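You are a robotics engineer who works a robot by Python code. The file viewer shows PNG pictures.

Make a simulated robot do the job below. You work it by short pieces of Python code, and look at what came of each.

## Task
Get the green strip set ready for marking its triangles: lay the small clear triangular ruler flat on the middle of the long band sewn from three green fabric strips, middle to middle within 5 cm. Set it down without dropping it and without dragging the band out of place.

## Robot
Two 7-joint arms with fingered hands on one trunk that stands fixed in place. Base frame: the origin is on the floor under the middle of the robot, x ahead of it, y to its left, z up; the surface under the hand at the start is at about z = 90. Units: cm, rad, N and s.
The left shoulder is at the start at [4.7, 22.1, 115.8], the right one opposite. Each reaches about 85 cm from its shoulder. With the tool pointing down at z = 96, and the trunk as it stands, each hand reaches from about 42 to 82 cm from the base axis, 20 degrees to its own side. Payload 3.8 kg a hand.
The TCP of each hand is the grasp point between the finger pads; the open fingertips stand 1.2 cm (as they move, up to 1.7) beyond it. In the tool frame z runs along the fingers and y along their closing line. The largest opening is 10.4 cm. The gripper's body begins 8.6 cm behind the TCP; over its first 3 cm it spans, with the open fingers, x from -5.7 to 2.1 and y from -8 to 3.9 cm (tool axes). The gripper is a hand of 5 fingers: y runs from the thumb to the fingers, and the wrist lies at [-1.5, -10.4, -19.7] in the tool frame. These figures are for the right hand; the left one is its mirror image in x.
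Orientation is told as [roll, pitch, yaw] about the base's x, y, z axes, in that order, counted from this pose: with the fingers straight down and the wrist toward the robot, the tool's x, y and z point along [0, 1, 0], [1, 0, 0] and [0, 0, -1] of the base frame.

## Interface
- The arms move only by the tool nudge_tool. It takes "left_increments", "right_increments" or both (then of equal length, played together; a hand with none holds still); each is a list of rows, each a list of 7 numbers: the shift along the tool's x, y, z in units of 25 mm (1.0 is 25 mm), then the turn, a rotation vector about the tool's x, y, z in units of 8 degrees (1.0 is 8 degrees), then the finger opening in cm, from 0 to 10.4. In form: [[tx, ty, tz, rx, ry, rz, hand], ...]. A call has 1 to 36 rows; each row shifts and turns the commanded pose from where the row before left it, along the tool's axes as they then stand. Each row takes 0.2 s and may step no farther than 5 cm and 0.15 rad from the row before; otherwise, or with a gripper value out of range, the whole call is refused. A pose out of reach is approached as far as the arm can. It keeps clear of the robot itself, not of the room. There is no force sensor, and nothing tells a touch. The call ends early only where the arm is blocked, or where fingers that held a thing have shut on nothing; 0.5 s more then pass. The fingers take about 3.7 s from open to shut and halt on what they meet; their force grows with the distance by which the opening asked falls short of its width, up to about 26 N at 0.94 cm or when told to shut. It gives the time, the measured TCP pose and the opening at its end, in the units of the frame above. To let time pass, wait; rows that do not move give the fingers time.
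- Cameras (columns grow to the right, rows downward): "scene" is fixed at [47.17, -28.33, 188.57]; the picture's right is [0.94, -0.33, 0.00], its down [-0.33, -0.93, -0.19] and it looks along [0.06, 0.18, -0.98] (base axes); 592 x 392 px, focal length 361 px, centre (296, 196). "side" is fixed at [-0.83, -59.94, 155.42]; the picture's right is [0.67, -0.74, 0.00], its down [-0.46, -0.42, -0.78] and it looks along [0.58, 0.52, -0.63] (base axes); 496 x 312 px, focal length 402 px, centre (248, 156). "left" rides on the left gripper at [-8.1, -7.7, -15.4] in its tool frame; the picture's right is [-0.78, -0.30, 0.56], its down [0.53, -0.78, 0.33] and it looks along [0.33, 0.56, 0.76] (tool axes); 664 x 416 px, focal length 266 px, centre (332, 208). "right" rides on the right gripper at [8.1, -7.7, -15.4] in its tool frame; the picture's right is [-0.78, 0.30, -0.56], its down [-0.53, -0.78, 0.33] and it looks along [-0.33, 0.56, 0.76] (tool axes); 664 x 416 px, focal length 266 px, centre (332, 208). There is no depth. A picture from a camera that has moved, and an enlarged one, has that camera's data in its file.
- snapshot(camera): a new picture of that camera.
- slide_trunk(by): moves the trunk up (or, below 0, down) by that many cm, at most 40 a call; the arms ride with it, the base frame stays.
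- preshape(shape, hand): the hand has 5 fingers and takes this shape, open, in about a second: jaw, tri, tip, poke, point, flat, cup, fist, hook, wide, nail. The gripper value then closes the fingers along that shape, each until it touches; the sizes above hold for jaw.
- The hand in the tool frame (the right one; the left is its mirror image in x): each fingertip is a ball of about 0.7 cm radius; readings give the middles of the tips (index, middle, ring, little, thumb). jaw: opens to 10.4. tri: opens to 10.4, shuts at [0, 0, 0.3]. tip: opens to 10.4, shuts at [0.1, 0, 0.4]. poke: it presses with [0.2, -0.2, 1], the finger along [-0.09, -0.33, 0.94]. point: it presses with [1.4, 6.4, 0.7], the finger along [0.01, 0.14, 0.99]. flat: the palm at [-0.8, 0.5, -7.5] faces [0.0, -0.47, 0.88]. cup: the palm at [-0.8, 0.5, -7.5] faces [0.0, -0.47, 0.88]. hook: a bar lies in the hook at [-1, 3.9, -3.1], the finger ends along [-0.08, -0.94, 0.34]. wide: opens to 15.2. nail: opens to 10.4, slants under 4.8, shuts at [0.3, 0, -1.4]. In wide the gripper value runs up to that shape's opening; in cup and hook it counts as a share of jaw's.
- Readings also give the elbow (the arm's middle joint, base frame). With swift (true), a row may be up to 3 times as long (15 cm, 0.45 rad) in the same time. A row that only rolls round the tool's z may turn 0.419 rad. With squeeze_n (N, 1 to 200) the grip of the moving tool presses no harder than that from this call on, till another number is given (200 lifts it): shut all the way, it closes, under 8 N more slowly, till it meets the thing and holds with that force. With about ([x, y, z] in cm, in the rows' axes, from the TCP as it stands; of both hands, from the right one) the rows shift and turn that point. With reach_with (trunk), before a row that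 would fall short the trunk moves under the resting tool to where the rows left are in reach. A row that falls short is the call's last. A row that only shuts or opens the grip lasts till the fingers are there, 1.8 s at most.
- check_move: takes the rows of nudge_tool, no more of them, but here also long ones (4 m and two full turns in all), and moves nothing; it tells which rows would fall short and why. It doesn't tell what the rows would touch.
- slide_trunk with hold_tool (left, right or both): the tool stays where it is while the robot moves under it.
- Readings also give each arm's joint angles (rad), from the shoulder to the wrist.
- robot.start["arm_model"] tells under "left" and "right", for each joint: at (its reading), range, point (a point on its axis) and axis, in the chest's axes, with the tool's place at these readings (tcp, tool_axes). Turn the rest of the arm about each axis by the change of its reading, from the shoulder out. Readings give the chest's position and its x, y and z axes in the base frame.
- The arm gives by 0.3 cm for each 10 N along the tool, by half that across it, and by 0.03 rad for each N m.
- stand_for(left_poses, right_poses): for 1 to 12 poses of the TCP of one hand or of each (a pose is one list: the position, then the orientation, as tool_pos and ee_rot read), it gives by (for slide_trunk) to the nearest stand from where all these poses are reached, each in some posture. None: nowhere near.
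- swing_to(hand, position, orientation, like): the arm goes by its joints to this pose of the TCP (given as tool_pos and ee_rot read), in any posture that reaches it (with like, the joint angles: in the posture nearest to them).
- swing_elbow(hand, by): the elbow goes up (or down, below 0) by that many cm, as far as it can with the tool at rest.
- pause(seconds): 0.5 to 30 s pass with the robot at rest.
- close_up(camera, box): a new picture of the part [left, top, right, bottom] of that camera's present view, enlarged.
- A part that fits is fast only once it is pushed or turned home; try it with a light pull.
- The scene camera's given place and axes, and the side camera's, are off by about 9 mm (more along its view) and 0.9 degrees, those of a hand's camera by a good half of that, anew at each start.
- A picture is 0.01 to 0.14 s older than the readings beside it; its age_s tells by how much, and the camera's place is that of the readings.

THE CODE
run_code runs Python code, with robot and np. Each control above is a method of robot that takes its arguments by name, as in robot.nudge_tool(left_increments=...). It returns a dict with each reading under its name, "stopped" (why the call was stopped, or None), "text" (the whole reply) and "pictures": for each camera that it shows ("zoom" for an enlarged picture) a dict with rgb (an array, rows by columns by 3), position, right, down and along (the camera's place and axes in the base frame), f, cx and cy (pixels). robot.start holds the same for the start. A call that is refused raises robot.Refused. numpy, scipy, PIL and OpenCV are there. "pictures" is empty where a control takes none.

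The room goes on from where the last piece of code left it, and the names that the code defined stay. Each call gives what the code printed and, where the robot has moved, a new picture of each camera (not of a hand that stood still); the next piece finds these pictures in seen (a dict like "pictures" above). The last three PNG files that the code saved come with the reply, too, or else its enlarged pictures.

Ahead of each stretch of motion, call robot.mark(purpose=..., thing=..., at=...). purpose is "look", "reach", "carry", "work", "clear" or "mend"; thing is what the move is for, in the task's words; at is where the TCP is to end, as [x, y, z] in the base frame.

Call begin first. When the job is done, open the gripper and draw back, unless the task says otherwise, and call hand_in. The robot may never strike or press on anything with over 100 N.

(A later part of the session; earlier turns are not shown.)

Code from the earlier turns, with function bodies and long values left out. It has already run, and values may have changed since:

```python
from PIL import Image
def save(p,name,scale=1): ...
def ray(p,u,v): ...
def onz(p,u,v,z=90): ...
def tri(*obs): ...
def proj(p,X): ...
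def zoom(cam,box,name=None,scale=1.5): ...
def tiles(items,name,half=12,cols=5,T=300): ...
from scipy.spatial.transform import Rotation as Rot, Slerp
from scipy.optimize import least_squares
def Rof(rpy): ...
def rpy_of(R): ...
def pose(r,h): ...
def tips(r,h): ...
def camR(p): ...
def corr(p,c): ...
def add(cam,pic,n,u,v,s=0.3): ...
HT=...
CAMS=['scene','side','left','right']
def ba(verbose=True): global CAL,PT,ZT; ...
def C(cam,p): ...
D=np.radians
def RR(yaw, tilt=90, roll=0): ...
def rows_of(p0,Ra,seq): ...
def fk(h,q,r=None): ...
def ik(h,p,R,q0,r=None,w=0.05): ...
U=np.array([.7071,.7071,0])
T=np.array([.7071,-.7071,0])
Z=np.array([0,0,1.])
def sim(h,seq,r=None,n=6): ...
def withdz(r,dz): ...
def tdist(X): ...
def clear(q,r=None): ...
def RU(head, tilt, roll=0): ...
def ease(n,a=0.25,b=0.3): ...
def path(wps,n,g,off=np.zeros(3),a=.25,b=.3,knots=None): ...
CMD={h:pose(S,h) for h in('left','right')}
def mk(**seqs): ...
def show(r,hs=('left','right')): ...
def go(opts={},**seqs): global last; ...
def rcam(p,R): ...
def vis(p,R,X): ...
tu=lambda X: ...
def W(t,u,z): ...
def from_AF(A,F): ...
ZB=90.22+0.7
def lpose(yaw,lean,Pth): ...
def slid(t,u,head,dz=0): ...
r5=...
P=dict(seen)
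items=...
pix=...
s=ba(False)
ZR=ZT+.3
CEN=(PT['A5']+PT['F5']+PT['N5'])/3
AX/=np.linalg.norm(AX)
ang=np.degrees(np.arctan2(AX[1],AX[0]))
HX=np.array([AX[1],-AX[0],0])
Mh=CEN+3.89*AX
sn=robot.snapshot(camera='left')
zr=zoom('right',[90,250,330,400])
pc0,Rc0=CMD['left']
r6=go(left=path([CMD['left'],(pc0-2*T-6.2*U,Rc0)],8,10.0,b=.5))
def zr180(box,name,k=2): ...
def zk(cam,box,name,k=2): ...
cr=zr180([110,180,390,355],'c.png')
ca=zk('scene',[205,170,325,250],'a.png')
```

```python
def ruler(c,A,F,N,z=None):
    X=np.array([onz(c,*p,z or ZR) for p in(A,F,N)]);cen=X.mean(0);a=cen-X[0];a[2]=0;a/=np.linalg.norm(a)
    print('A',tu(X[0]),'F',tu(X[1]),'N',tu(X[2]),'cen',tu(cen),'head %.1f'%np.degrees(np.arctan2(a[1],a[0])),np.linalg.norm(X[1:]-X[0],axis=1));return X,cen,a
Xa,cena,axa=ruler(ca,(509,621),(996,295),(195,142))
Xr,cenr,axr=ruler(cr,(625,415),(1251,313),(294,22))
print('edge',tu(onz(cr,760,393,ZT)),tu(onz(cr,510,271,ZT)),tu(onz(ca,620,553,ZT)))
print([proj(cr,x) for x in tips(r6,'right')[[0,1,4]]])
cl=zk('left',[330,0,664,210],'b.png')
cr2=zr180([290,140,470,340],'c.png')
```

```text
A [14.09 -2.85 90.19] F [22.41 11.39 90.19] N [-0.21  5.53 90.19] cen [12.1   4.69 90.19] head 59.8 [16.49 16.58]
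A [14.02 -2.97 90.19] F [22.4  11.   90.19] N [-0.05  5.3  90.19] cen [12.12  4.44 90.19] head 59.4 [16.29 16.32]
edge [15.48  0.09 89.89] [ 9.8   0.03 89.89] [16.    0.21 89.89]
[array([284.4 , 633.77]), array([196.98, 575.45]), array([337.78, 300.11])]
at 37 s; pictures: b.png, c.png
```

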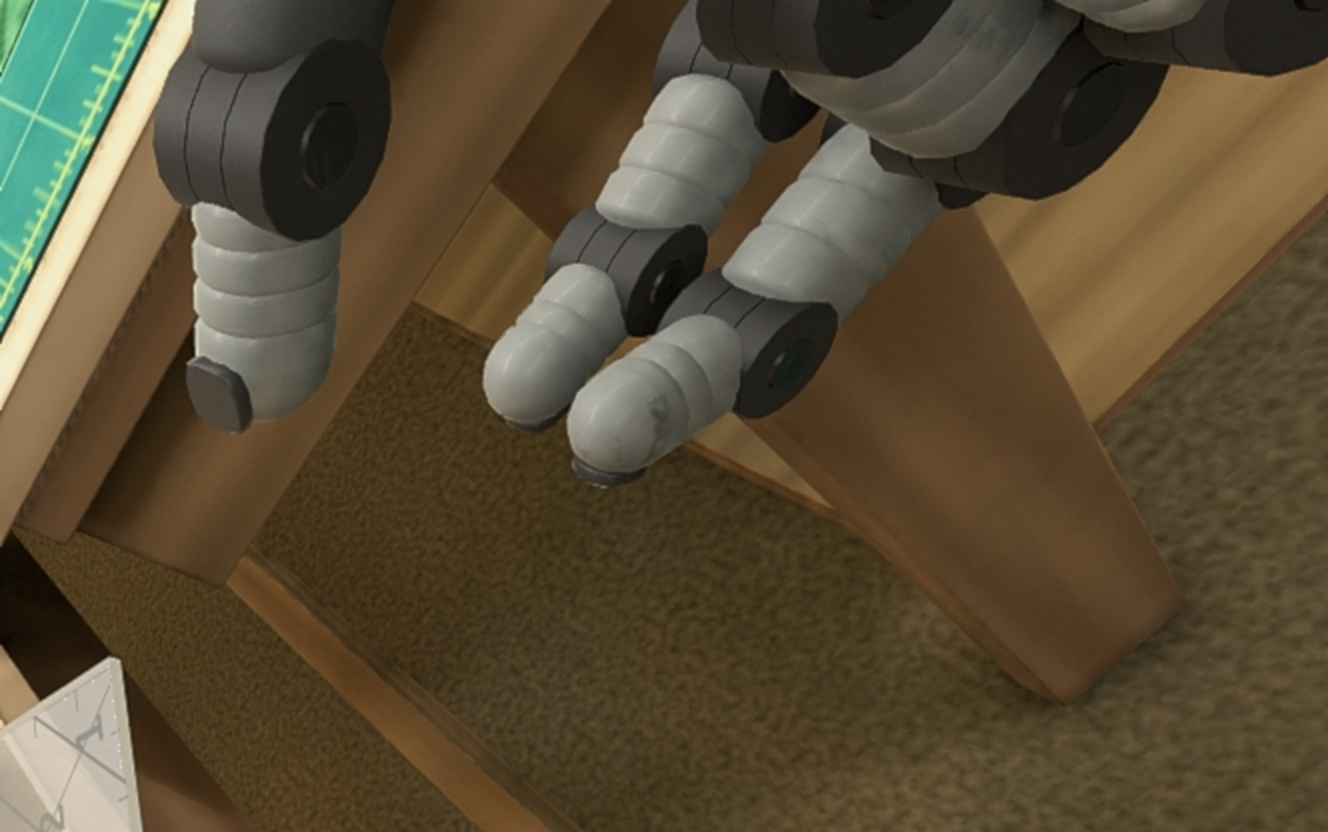

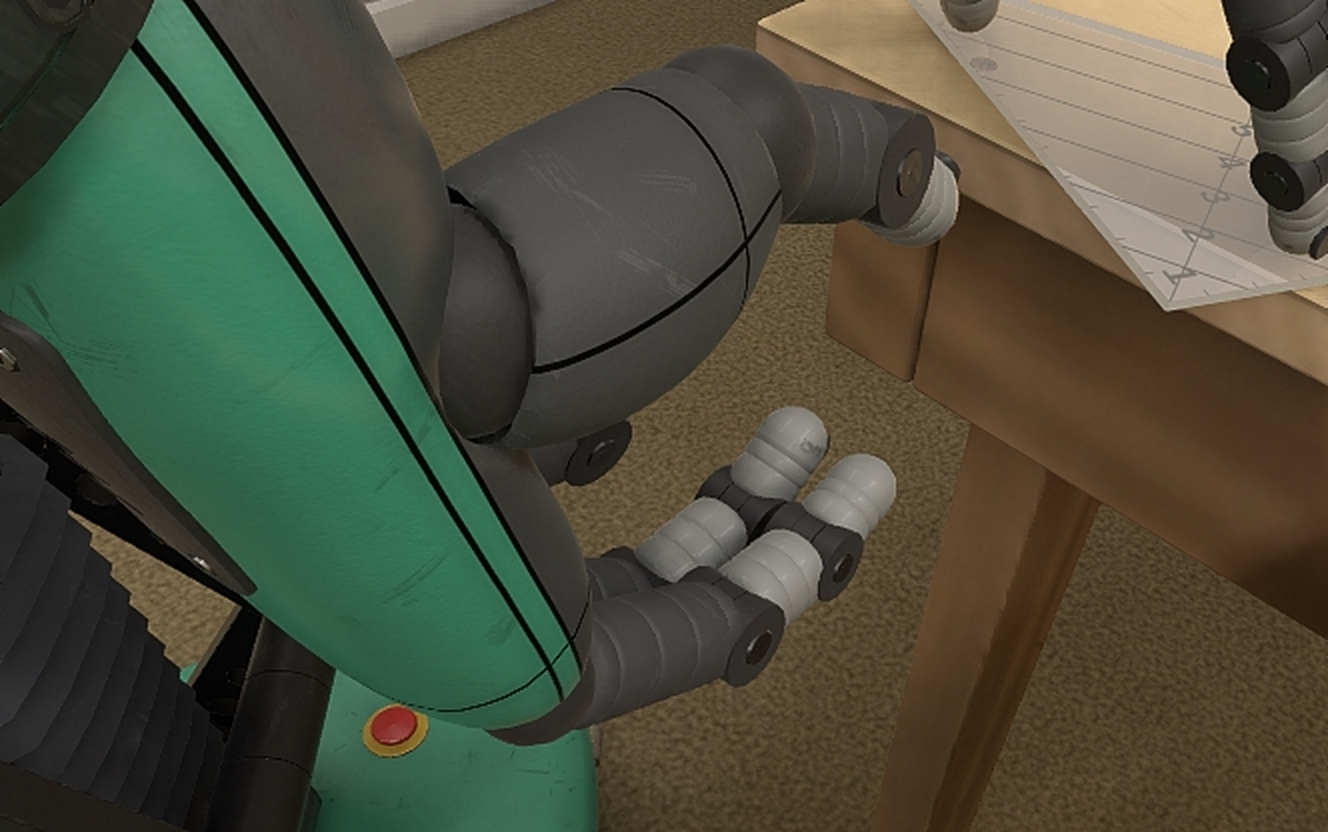

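```python
CEN=(cena+cenr)/2;AX=(axa+axr)/2;HX=np.array([AX[1],-AX[0],0]);Mh=CEN+3.89*AX
th=np.array([-.03,-5.93,.25]);ix=np.array([-.62,5.82,.33])
Pth=Mh-7.6*HX-1.4*AX;Pth[2]=ZB
pT,RT=lpose(-46.5,20,Pth);pT=pT-[.1,.05,0]
p0,R0_=CMD['left'];Rm=Slerp([0,1],Rot.from_matrix([R0_,RT]))
print(tu(p0),tu(pT),tu(pT+RT@ix),tu(pT+RT@th))
L7=path([CMD['left'],(p0+.03*(pT-p0)+.9*Z,R0_),((p0+pT)/2+1.4*Z,Rm(.5).as_matrix()),(pT+.6*Z,RT),(pT-.33*Z,RT)],8,10.4,knots=[0,.22,.5,.8,1])
L7+=path([(pT-.33*Z,RT),(pT-.33*Z-1.75*U,RT)],4,10.4,b=.5)
robot.mark(purpose='mend',thing='small clear triangular ruler',at=[float(v) for v in L7[-1][0]])
r7=go(left=L7);print([tu(x) for x in tips(r7,'left')[[0,4]]])
cr=zr180([110,180,390,355],'c.png');ca=zk('scene',[205,170,325,250],'a.png')
```

```text
[ 9.35  2.17 90.95] [10.01  4.74 91.3 ] [15.83  4.12 90.92] [ 4.09  4.95 90.92]
left 12 max step 0.99 cm 0.048 rad
t 40.3 stopped None chest [-2.47, 0.01, 130.48]
left [42.2  -8.49 91.12] err [ 0.21 -0.02  0.15] rot err [-0.06 -0.14  0.03] gap 10.18 
  q [0.827, 0.29, -1.422, 1.749, 0.19, -1.216, 0.579] elbow [22.55, 27.35, 110.84] 
  tips [[-0.62, 6.0, 0.35], [1.09, 5.92, 0.38], [2.87, 5.94, 0.07], [4.21, 5.39, -1.69], [0.15, -5.95, 0.13]]
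[array([16.17,  2.51, 90.74]), array([ 4.24,  3.46, 90.89])]
at 40 s; pictures: scene, left, side, c.png, a.png
```

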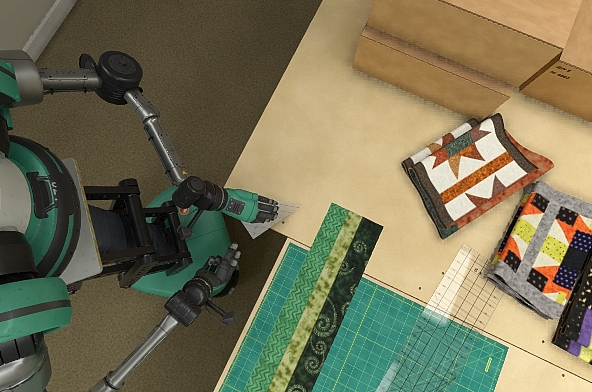

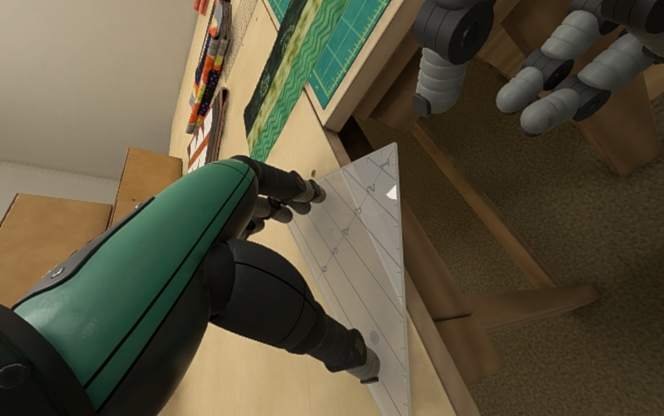

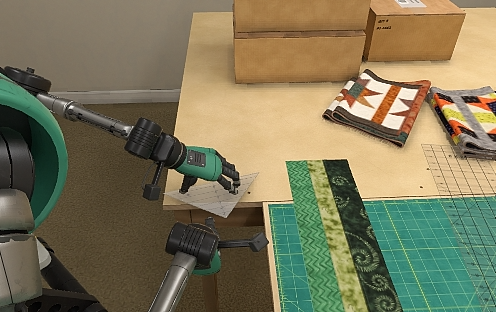

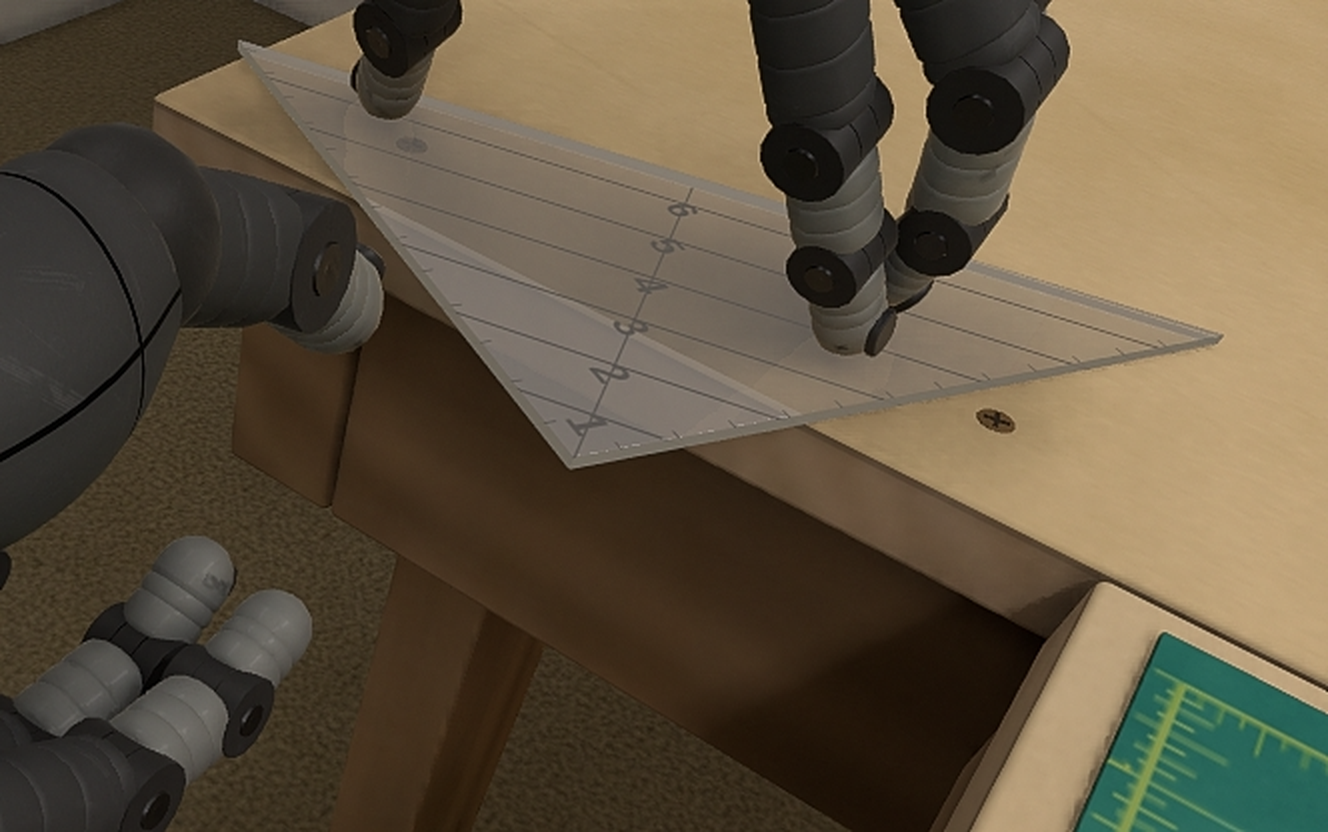

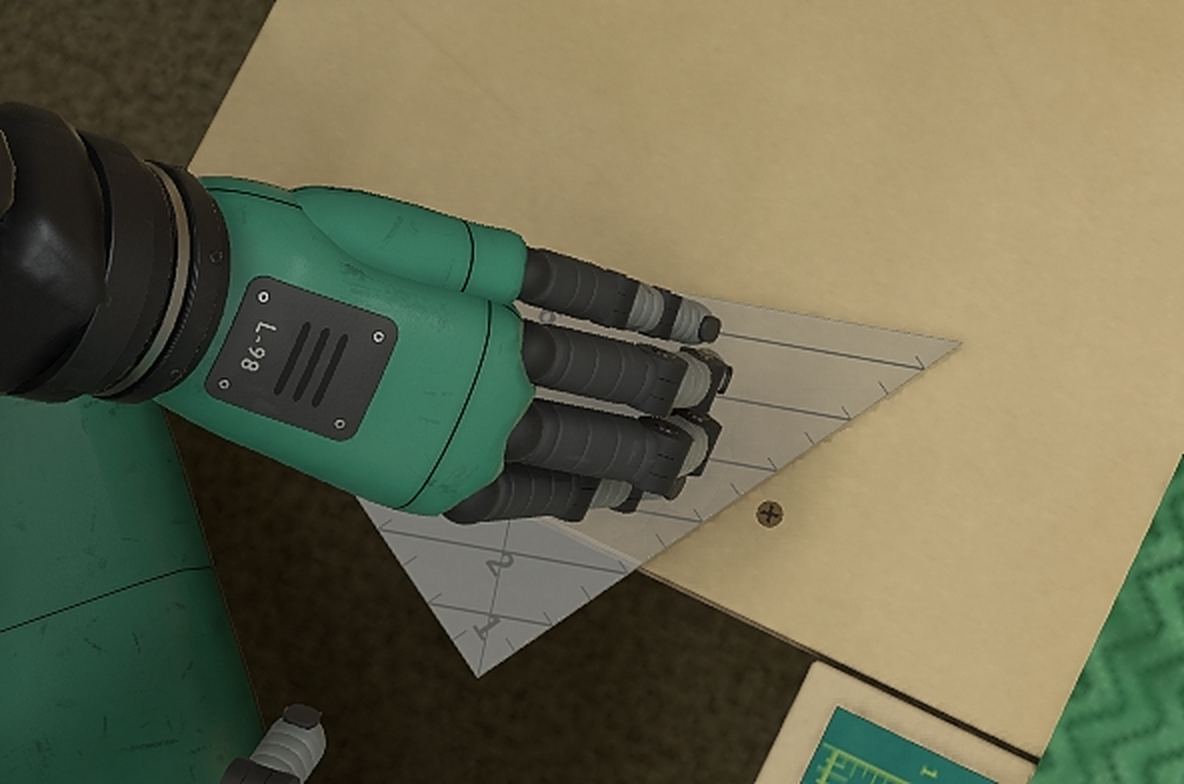

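```python
Xr,cenr,axr=ruler(cr,(574,456),(1224,336),(239,40))
A1=onz(ca,478,678,ZR);F1=onz(ca,963,342,ZR);cena,axa,ang=from_AF(A1,F1);print(tu(A1),tu(cena),ang)
AP=(A1+2*Xr[0])/3;AX=(axa+axr)/2;ang=np.degrees(np.arctan2(AX[1],AX[0]))
RG=RU(ang,15);G=AP+2.4*AX-0.35*RG[:,2];G[2]=90.1+0.09;print(G,tu(G))
R8=path([CMD['right'],(G-3.2*AX+.2*Z,RU(ang-3,16)),(G,RG)],10,[4,4,3.6,3.2,2.8,2.4,2,2,2,2],b=.5)
p0,R0_=CMD['left']
L8=path([CMD['left'],(p0+1.6*Z,R0_),(W(3,13,103),RR(-30,90,8))],10,10.4,a=.4,knots=[0,.13,1])
nxt=[(G+7*Z,RU(ang,20),2),(W(22,-10,101),RU(10,30),2),(W(30.5,-22.3,100),RU(-45,40),2),(W(30.5,-22.3,92),RU(-45,45),2),(W(26,-22.3,92),RU(-45,65),2)]
c=robot.check_move(**mk(right=R8+nxt))['text'].split('\n')[0];print(c)
c2=robot.check_move(**mk(right=R8,left=L8))['text'].split('\n')[0];print(c2)
if c.startswith('every') and c2.startswith('every'):
    robot.mark(purpose='reach',thing='small clear triangular ruler',at=[float(v) for v in G])
    r8=go(left=L8,right=R8);print([tu(x) for x in tips(r8,'right')[[0,1,4]]])
    cr=zr180([170,190,450,365],'c.png');ca=zk('scene',[205,170,325,250],'a.png')
```

```text
A [13.94 -4.72 90.19] F [22.12  9.4  90.19] N [-0.23  3.31 90.19] cen [11.94  2.66 90.19] head 60.1 [16.33 16.29]
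[14.03 -4.64 90.19] [11.94  2.86 90.19] 60.578330789985166
[ 40.37 -14.91  90.19] [13.42 -2.71 90.19]
right 15 max step 14.98 cm 0.974 rad
every row is in reach
right 10 max step 1.43 cm 0.056 rad
left 10 max step 3.35 cm 0.063 rad
every row is in reach
left 10 max step 3.35 cm 0.063 rad
right 10 max step 1.43 cm 0.056 rad
t 42.7 stopped None chest [-2.39, 0.05, 130.33]
left [ 44.09   3.5  103.14] err [-0.02 -0.07  0.14] rot err [-0.18  0.1   0.26] gap 9.98 
  q [0.88, 0.621, -1.073, 2.075, 0.579, -1.428, 0.637] elbow [21.8, 37.12, 114.78] 
  tips [[-0.62, 6.0, 0.35], [1.09, 5.92, 0.38], [2.87, 5.94, 0.07], [4.26, 5.42, -1.79], [-0.1, -5.84, 0.13]]
right [ 40.33 -14.92  90.13] err [-0.04 -0.01 -0.06] rot err [ 0.32  0.21 -0.13] gap 2.09 
  q [-0.141, 0.757, -0.271, 1.979, -2.068, 1.012, -0.707] elbow [0.72, -41.56, 108.27] 
  tips [[0.77, 1.73, 0.41], [-0.9, 1.71, 0.4], [-2.51, -0.68, -5.52], [-3.63, -0.82, -6.19], [0.02, -1.75, 0.29]]
[array([14.14, -2.59, 88.35]), array([12.53, -3.03, 88.38]), array([13.24, -2.03, 91.75])]
at 43 s; pictures: scene, right, left, side, c.png, a.png
```

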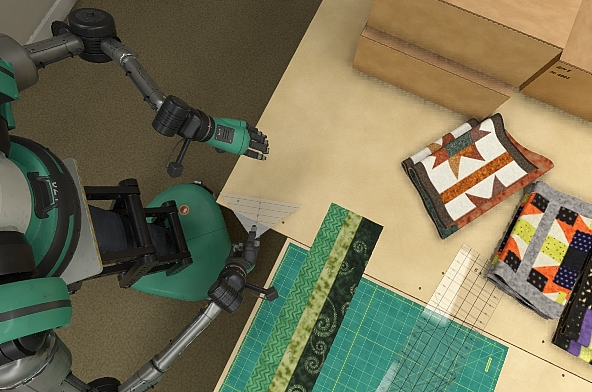

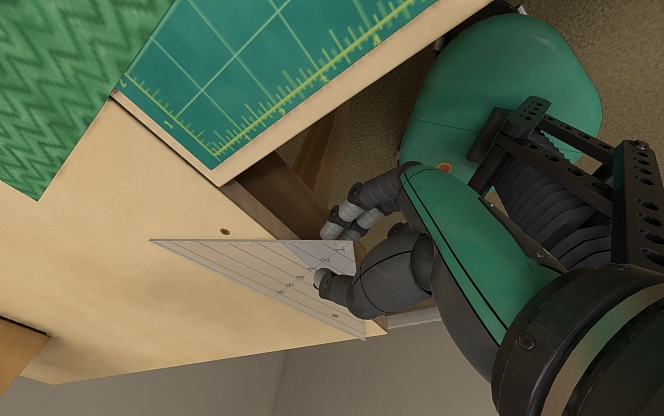

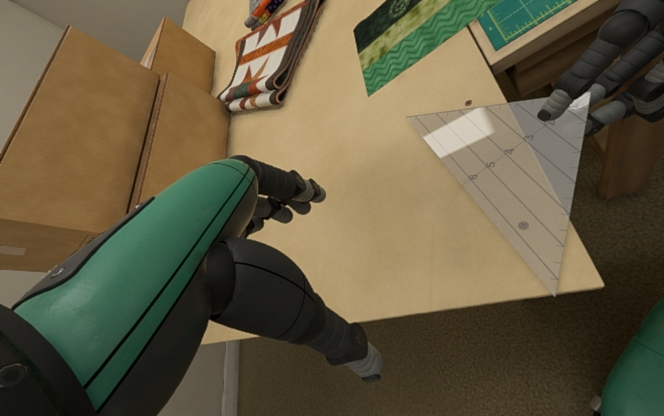

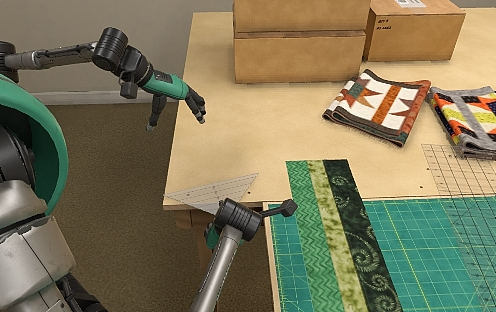

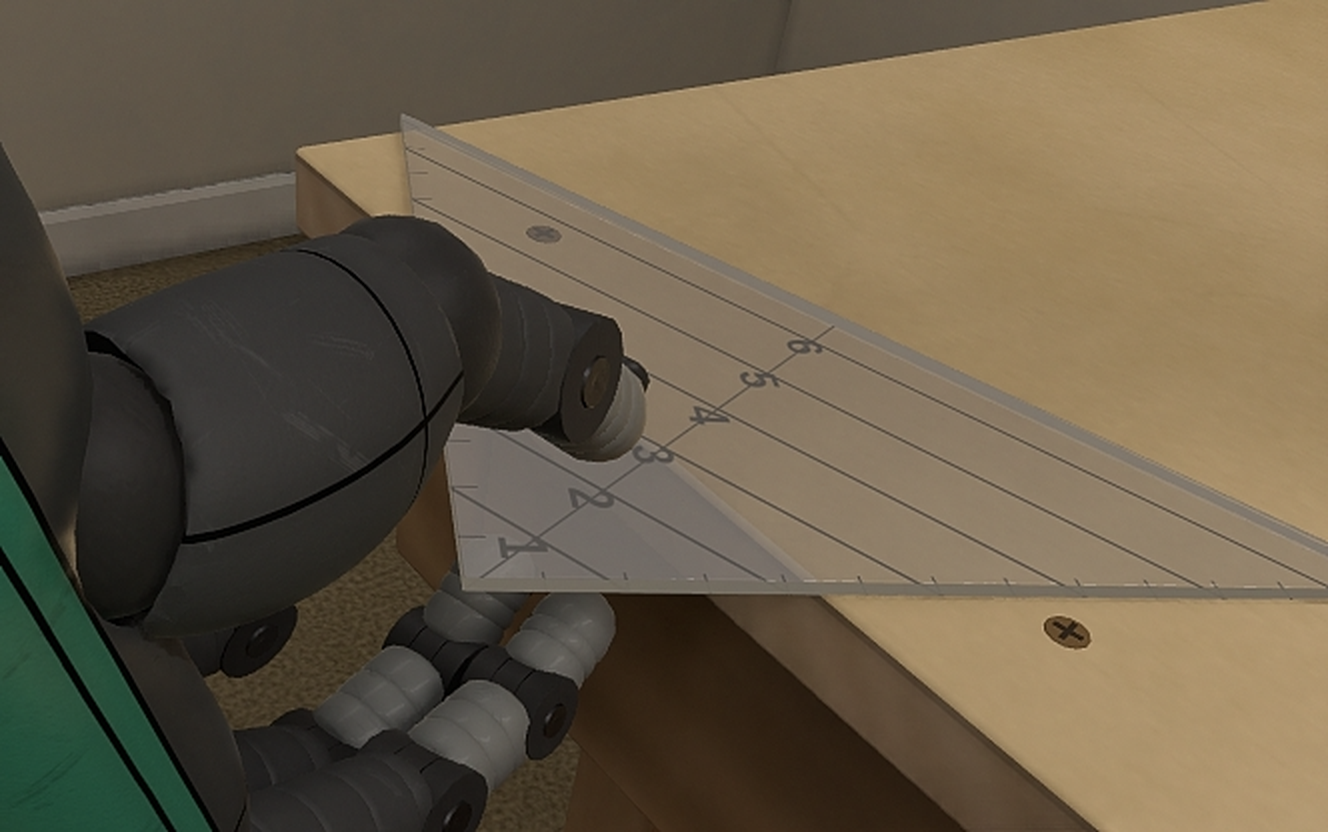

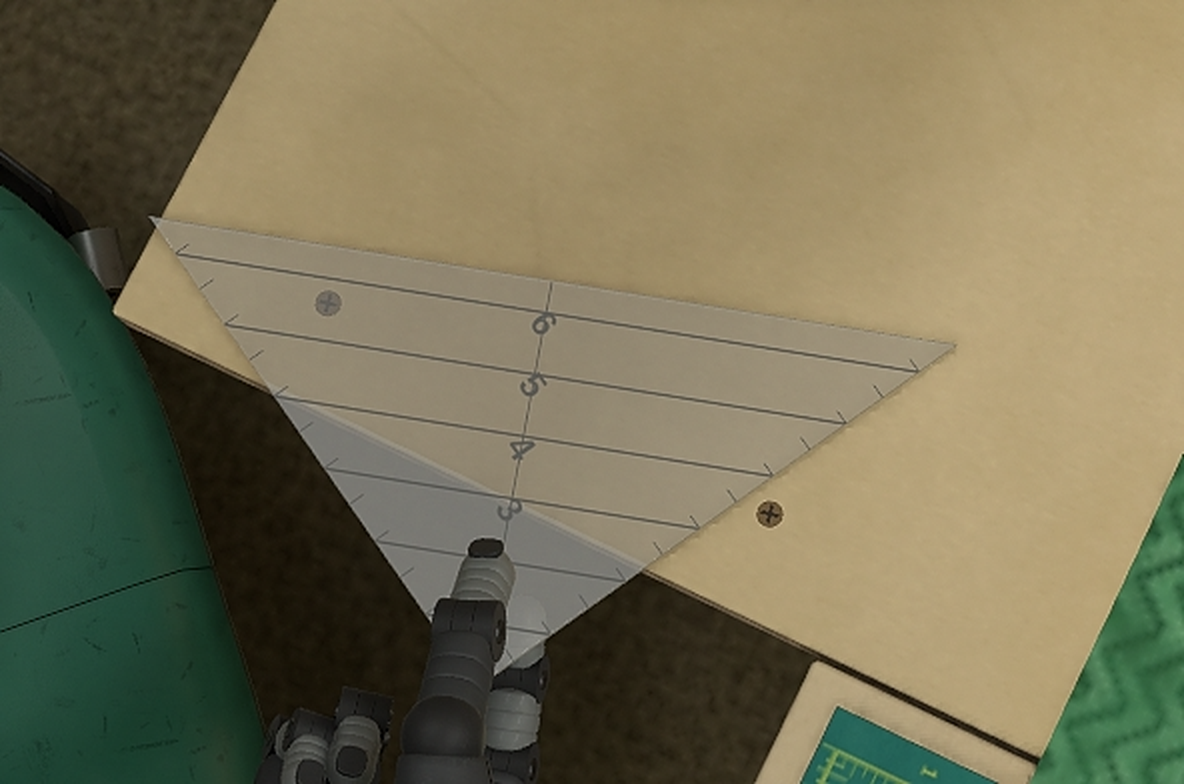

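```python
G2=G+0.2*AX+0.1*Z
r9=go(dict(squeeze_n=20),right=[(G2,RG,0),(G2,RG,0)]);print([tu(x) for x in tips(r9,'right')[[0,1,4]]])
cr=zr180([170,190,450,365],'c.png');cl=zk('left',[480,30,664,180],'b.png')
```

```text
right 2 max step 0.22 cm 0.000 rad
t 43.5 stopped None chest [-2.39, 0.04, 130.33]
right [ 40.39 -14.69  90.3 ] err [-0.08  0.05  0.01] rot err [ 0.3   0.18 -0.24] gap 0.38 
  q [-0.136, 0.754, -0.274, 1.981, -2.073, 1.016, -0.7] elbow [0.95, -41.74, 108.55] 
  tips [[0.84, 0.89, 0.42], [-0.9, 0.74, 0.39], [-2.51, -0.68, -5.52], [-3.63, -0.82, -6.19], [-0.01, -0.93, 0.35]]
[array([14.04, -2.15, 89.33]), array([12.36, -2.59, 89.49]), array([13.12, -1.98, 91.11])]
at 43 s; pictures: scene, right, side, c.png, b.png
```

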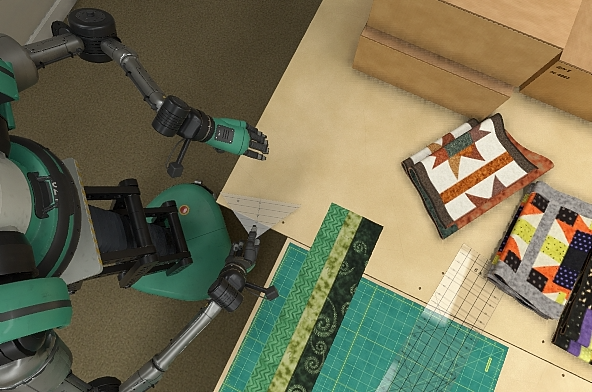

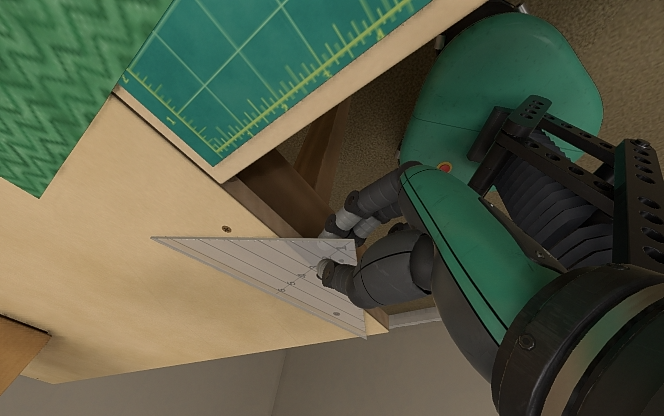

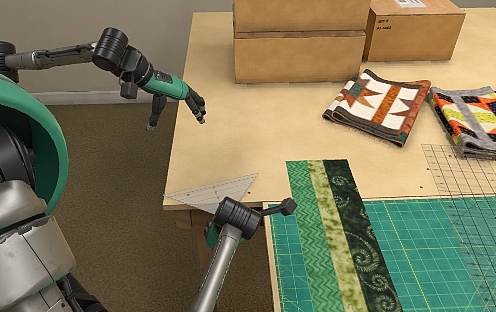

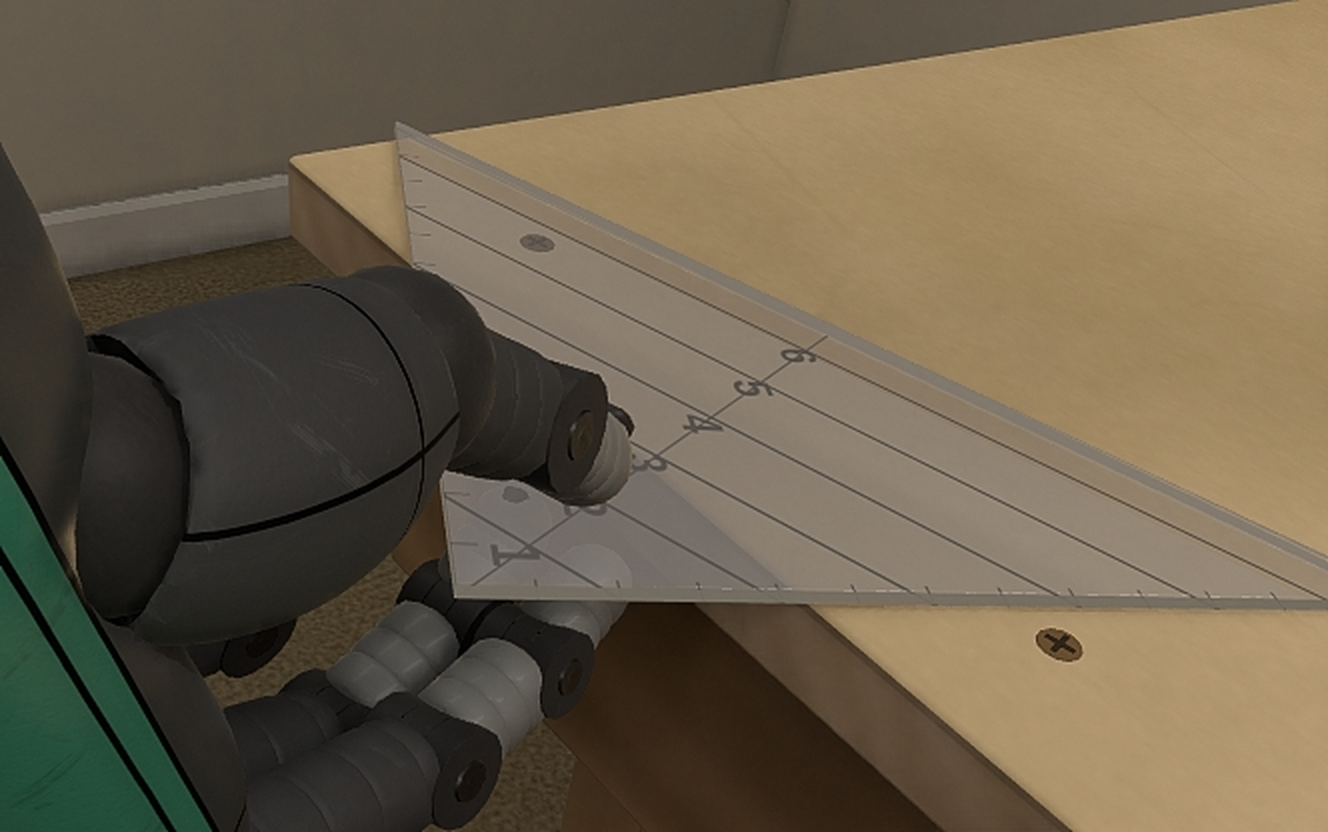

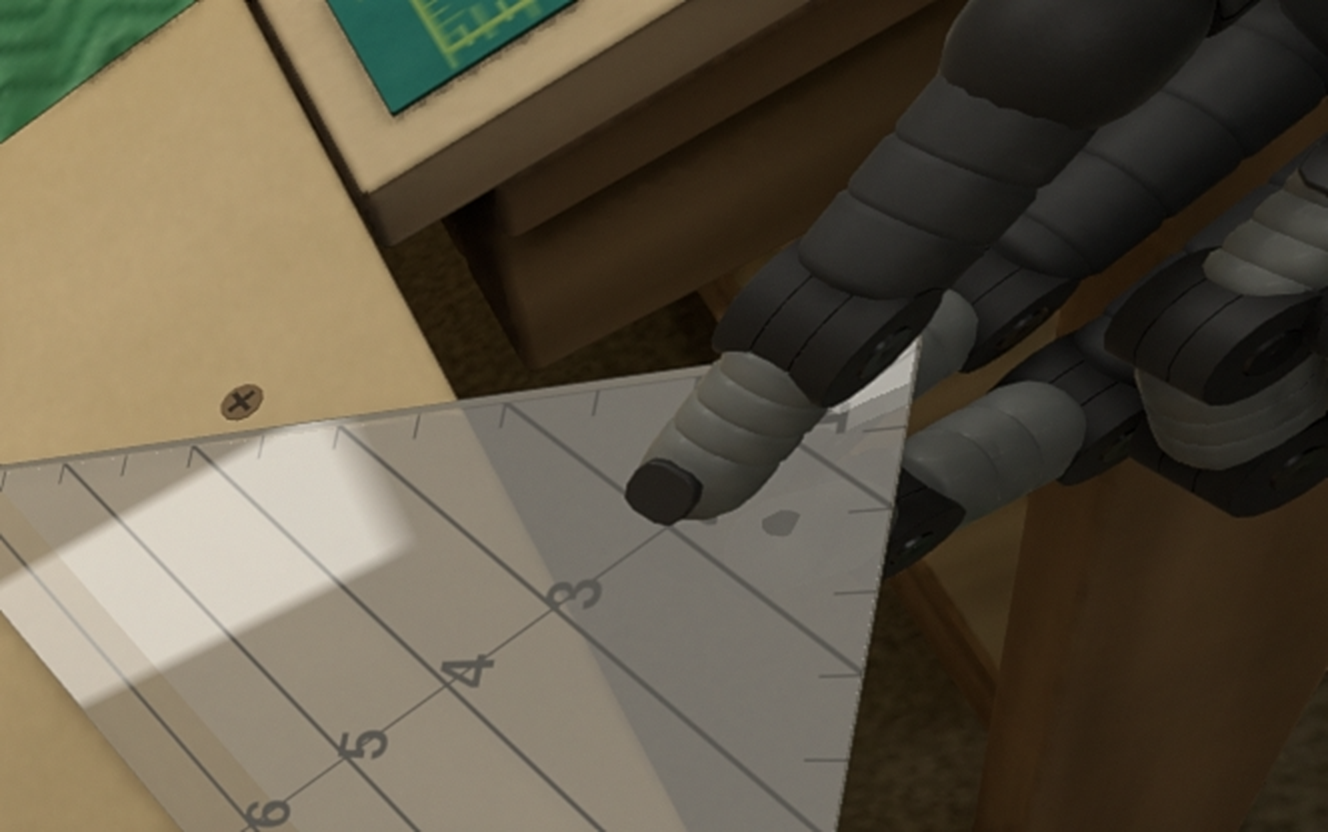

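```python
robot.mark(purpose='carry',thing='small clear triangular ruler',at=[float(v) for v in W(30.8,-22.3,92.2)])
R10=path([CMD['right'],(G2+2.5*Z+.3*AX,RG),(G2+5.2*Z+.7*AX,RG)],7,0,a=.4,b=.4)
r10=go(right=R10)
cr=zr180([110,150,450,363],'c.png');cl=zk('left',[380,20,664,330],'b.png');ca=zk('scene',[205,170,325,250],'a.png')
```

```text
right 7 max step 1.24 cm 0.000 rad
t 45.3 stopped None chest [-2.39, 0.04, 130.33]
right [ 40.79 -14.18  95.51] err [-0.03 -0.05  0.02] rot err [ 0.21  0.24 -0.19] gap 0.01 
  q [-0.093, 0.798, -0.239, 2.096, -2.056, 1.112, -0.585] elbow [2.24, -42.47, 109.22] 
  tips [[0.83, 0.51, 0.27], [-0.63, 0.38, 0.35], [-2.5, -0.52, -6.5], [-3.7, -0.58, -7.13], [0.14, -0.69, 0.13]]
at 45 s; pictures: scene, right, side, c.png, b.png, a.png
```

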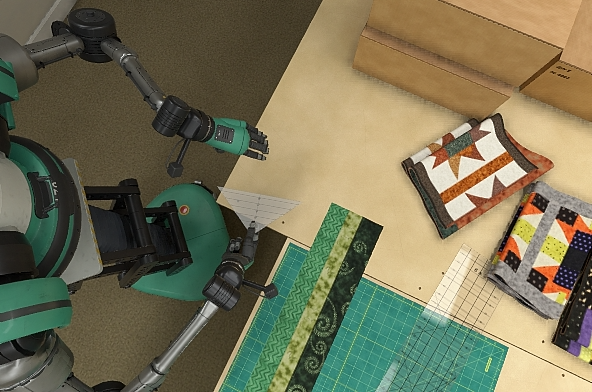

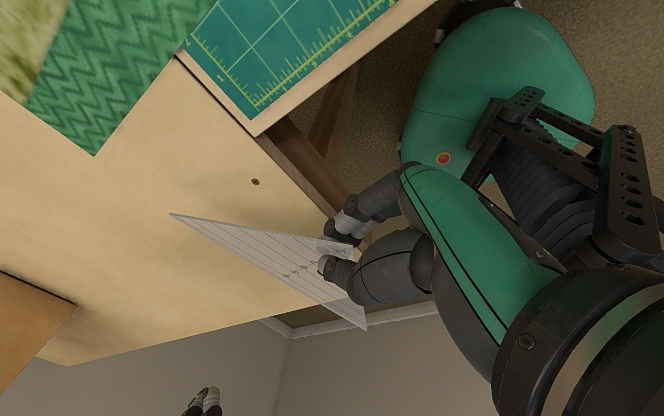

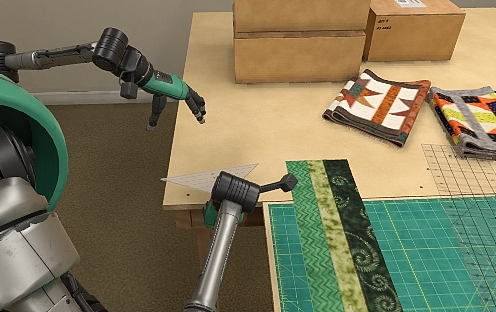

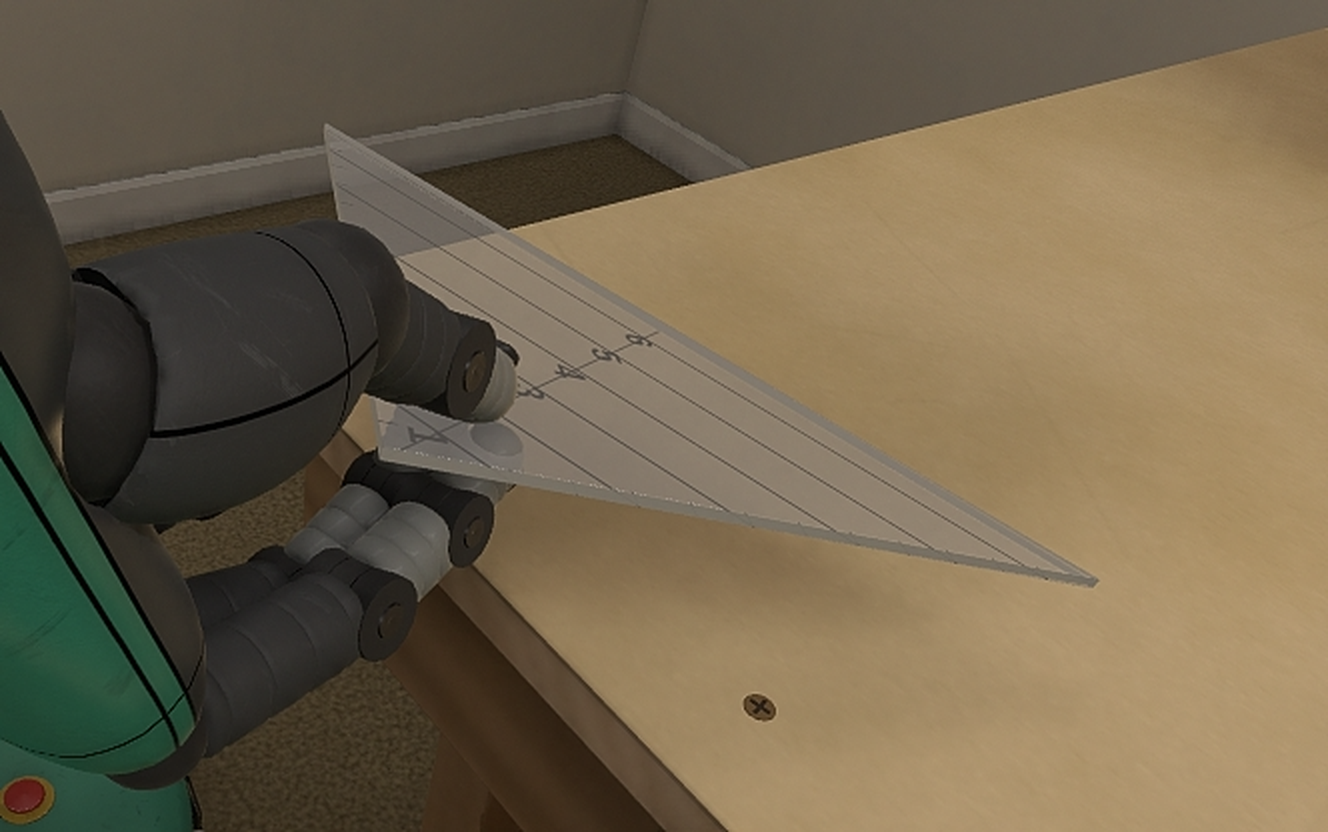

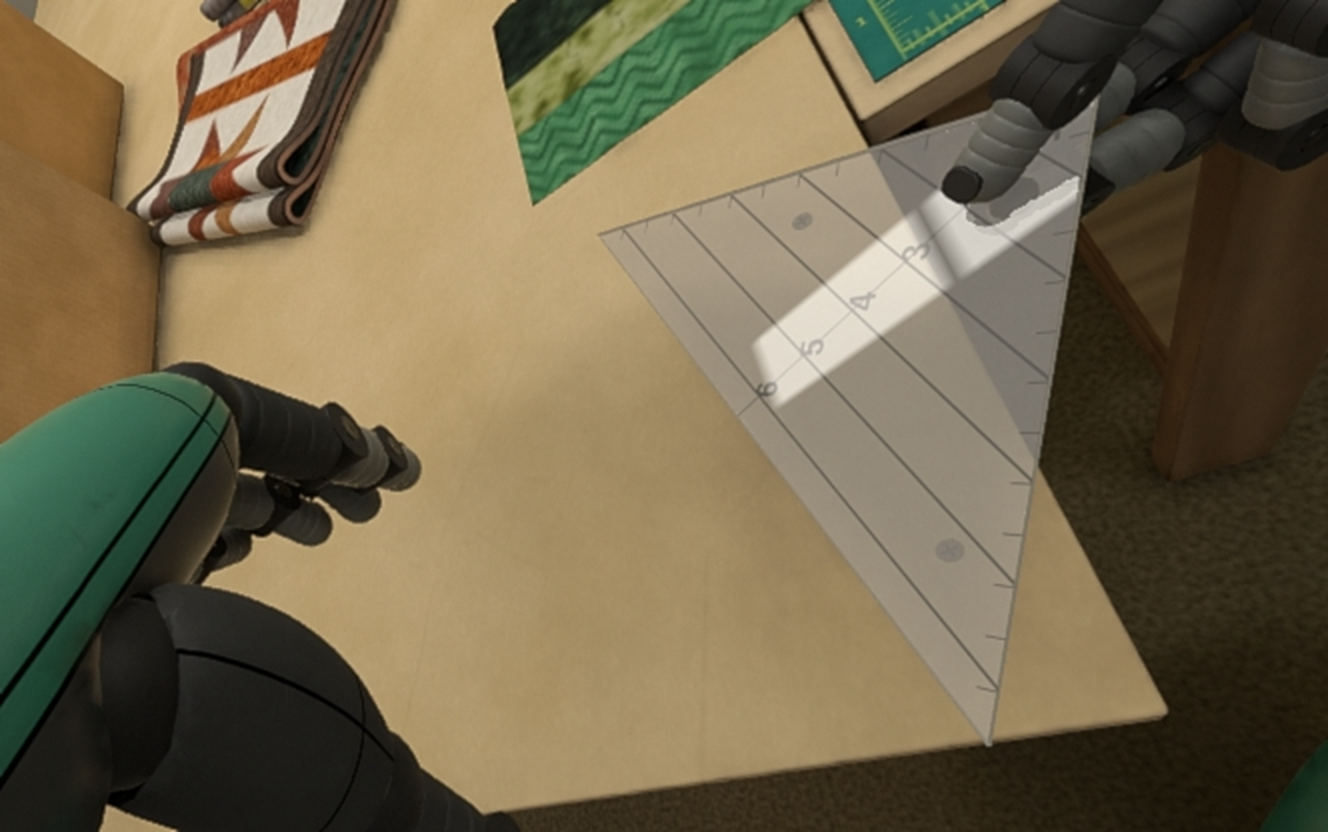

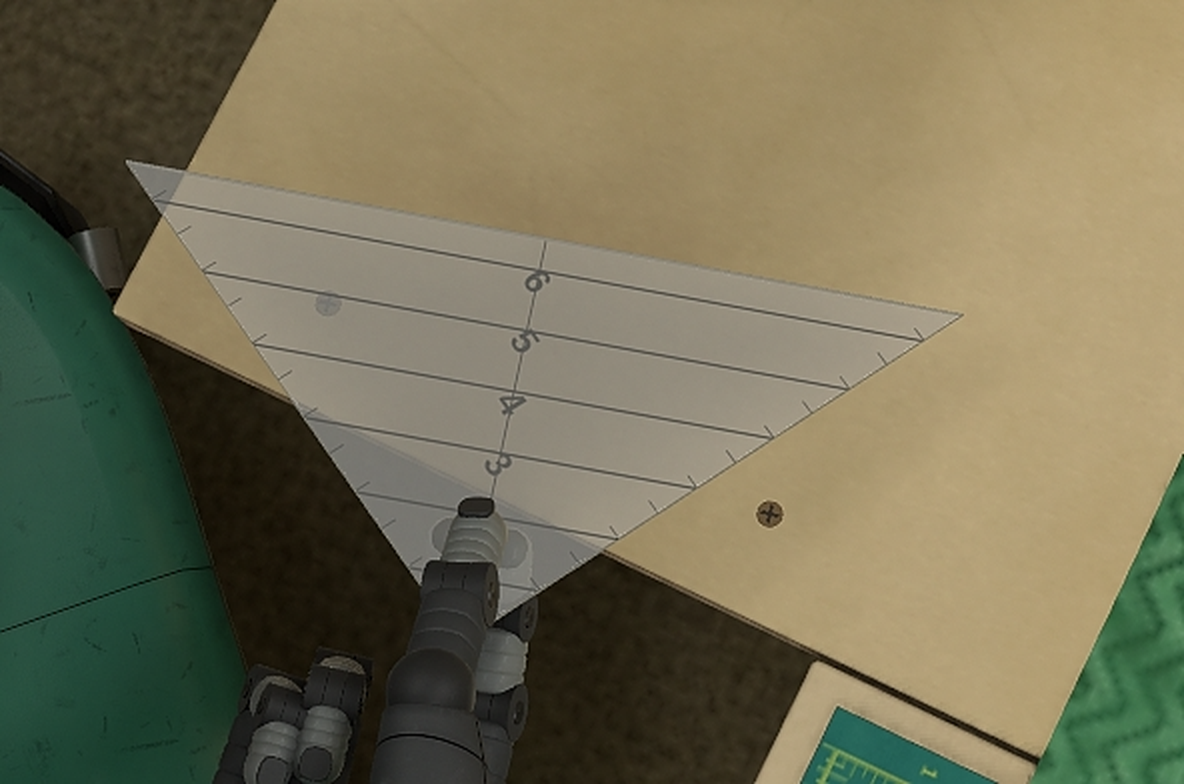

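```python
MOD=np.array([[0,0,0],[11.674,-11.674,0],[11.674,11.674,0],[11.674,0,0]]) # A,F,N,M top face; x along axis
def fitr(obs,p0,R0f):
    def f(x):
        X=x[:3]+MOD@(Rot.from_rotvec(x[3:]).as_matrix()@R0f).T;r=[]
        for c,i,uv,w in obs:
            o,d=ray(c,*uv);r+=list(np.cross(X[i]-o,d)*w)
        return r
    s=least_squares(f,np.r_[p0,0,0,0]);R=Rot.from_rotvec(s.x[3:]).as_matrix()@R0f
    X=s.x[:3]+MOD@R.T;print('res %.2f'%np.abs(s.fun).max(),'A,F,N',[tu(x) for x in X[:3]],'rpy',Rot.from_matrix(R).as_euler('xyz',degrees=True));return X,R
X,Rk=fitr([(cr,0,(380,447),1),(cr,1,(1099,579),1),(cr,2,(325,123),1),(cr,3,(659,332),1),(cl,1,(598,235),.7),(cl,2,(989,746),.7),(cl,3,(738,413),.7),(ca,1,(963,314),.7),(ca,2,(125,159),.7)],AP+5*Z,Rot.from_euler('z',D(60)).as_matrix())
p,R=pose(r10,'right');XT=(X-p)@R;print('in tool',XT)
def ontool(c,u,v,x,r):
    p,R=pose(r,'right');o,d=ray(c,u,v);o=R.T@(o-p);d=R.T@d;return o+d*(x-o[0])/d[0]
for x in(1.6,1.9,2.2):print('DIP',ontool(cr,474,532,x,r10),'PIP',ontool(cr,388,621,x,r10),'PIP rim',ontool(cr,374,661,x,r10),'DIP rim',ontool(cr,462,568,x,r10))
print('MCP',ontool(cr,160,560,1.2,r10))
print('middle PIP/DIP left cam',ontool(cl,1205,143,-1.8,r10),ontool(cl,1097,196,-1.6,r10),'index PIP inner',ontool(cl,1158,80,.3,r10),'ring PIP',ontool(cl,1318,135,-3.7,r10))
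```

```text
res 0.22 A,F,N [array([13.99, -4.19, 95.98]), array([22.04,  9.86, 92.79]), array([-0.42,  3.68, 94.32])] rpy [ 3.83 12.01 61.17]
in tool [[  0.16   0.17  -2.46]
 [ 11.62   0.24   9.42]
 [-11.68  -1.09   8.97]
 [ -0.03  -0.43   9.19]]
DIP [ 1.6   1.54 -0.96] PIP [ 1.6   2.7  -3.08] PIP rim [ 1.6   3.61 -3.12] DIP rim [ 1.6   2.38 -0.91]
DIP [ 1.9   1.13 -1.62] PIP [ 1.9   2.24 -3.65] PIP rim [ 1.9   3.11 -3.68] DIP rim [ 1.9   1.93 -1.58]
DIP [ 2.2   0.72 -2.28] PIP [ 2.2   1.78 -4.22] PIP rim [ 2.2   2.61 -4.25] DIP rim [ 2.2   1.49 -2.24]
MCP [ 1.2  -0.34 -8.38]
middle PIP/DIP left cam [-1.8   2.16 -2.67] [-1.6   0.99 -0.66] index PIP inner [ 0.3   2.15 -3.29] ring PIP [-3.7   1.24 -3.46]
at 45 s; pictures: none, as the robot has not moved
```

```python
p,R=CMD['right'];pm,Rm_=pose(r10,'right')
RkT=Rm_.T@Rk;MT=XT[3]-0.3*RkT[:,2]   # ruler axes and bottom of long edge's middle, tool frame
def hand_for(Mw,slope,head=-45):
    Rw=Rot.from_euler('xyz',D([0,slope,head])).as_matrix();Rh=Rw@RkT.T;return Mw-Rh@MT,Rh
HOV=hand_for(W(40.4,-22.3,91.5),30);print(tu(HOV[0]))
sl=Slerp([0,1],Rot.from_matrix([R,HOV[1]]))
R11=path([CMD['right'],(W(24,-6.5,98),RU(10,21,2)),(W(31.5,-19,98),sl(.9).as_matrix()),HOV],22,0)
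print([round(min((q+Q@x)[2] for x in XT),1) for q,Q,_ in R11])
c=robot.check_move(**mk(right=R11))['text'].split('\n')[0];print(c)
```

```text
[ 32.6  -22.18  96.39]
[np.float64(92.8), np.float64(92.9), np.float64(93.1), np.float64(93.2), np.float64(93.4), np.float64(93.7), np.float64(93.9), np.float64(94.0), np.float64(94.1), np.float64(94.1), np.float64(93.9), np.float64(93.6), np.float64(93.4), np.float64(93.3), np.float64(93.2), np.float64(93.1), np.float64(93.1), np.float64(93.0), np.float64(92.6), np.float64(92.1), np.float64(91.8), np.float64(91.8)]
right 22 max step 2.36 cm 0.116 rad
every row is in reach
at 45 s; pictures: scene, side
```

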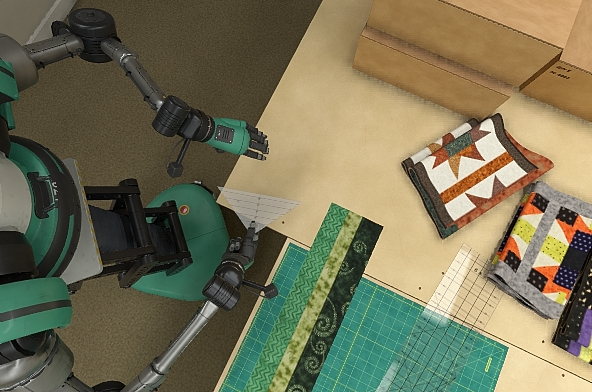

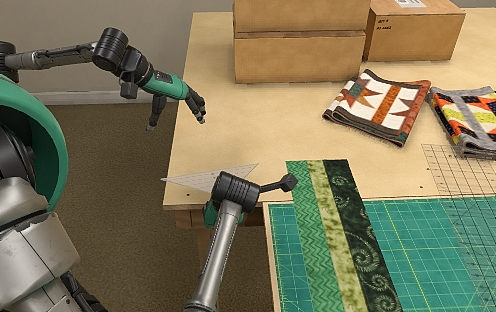

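```python
r11=go(right=R11)
cr=zr180([110,130,490,368],'c.png');cs=zk('side',[255,195,425,302],'b.png',2.4);ca=zk('scene',[240,265,400,371],'a.png')
```

```text
right 22 max step 2.36 cm 0.116 rad
t 50.1 stopped None chest [-2.4, -0.01, 130.57]
right [ 40.22 -42.23  96.34] err [ 0.06  0.01 -0.05] rot err [ 0.09 -0.18 -0.04] gap 0.01 
  q [-0.009, 0.976, -0.164, 2.054, -2.536, 1.623, 1.22] elbow [3.89, -46.0, 113.31] 
  tips [[0.97, 0.64, 0.4], [-0.71, 0.42, 0.42], [-2.51, -0.37, -6.55], [-3.7, -0.58, -7.13], [0.19, -0.7, 0.25]]
at 50 s; pictures: scene, right, side, c.png, b.png, a.png
```

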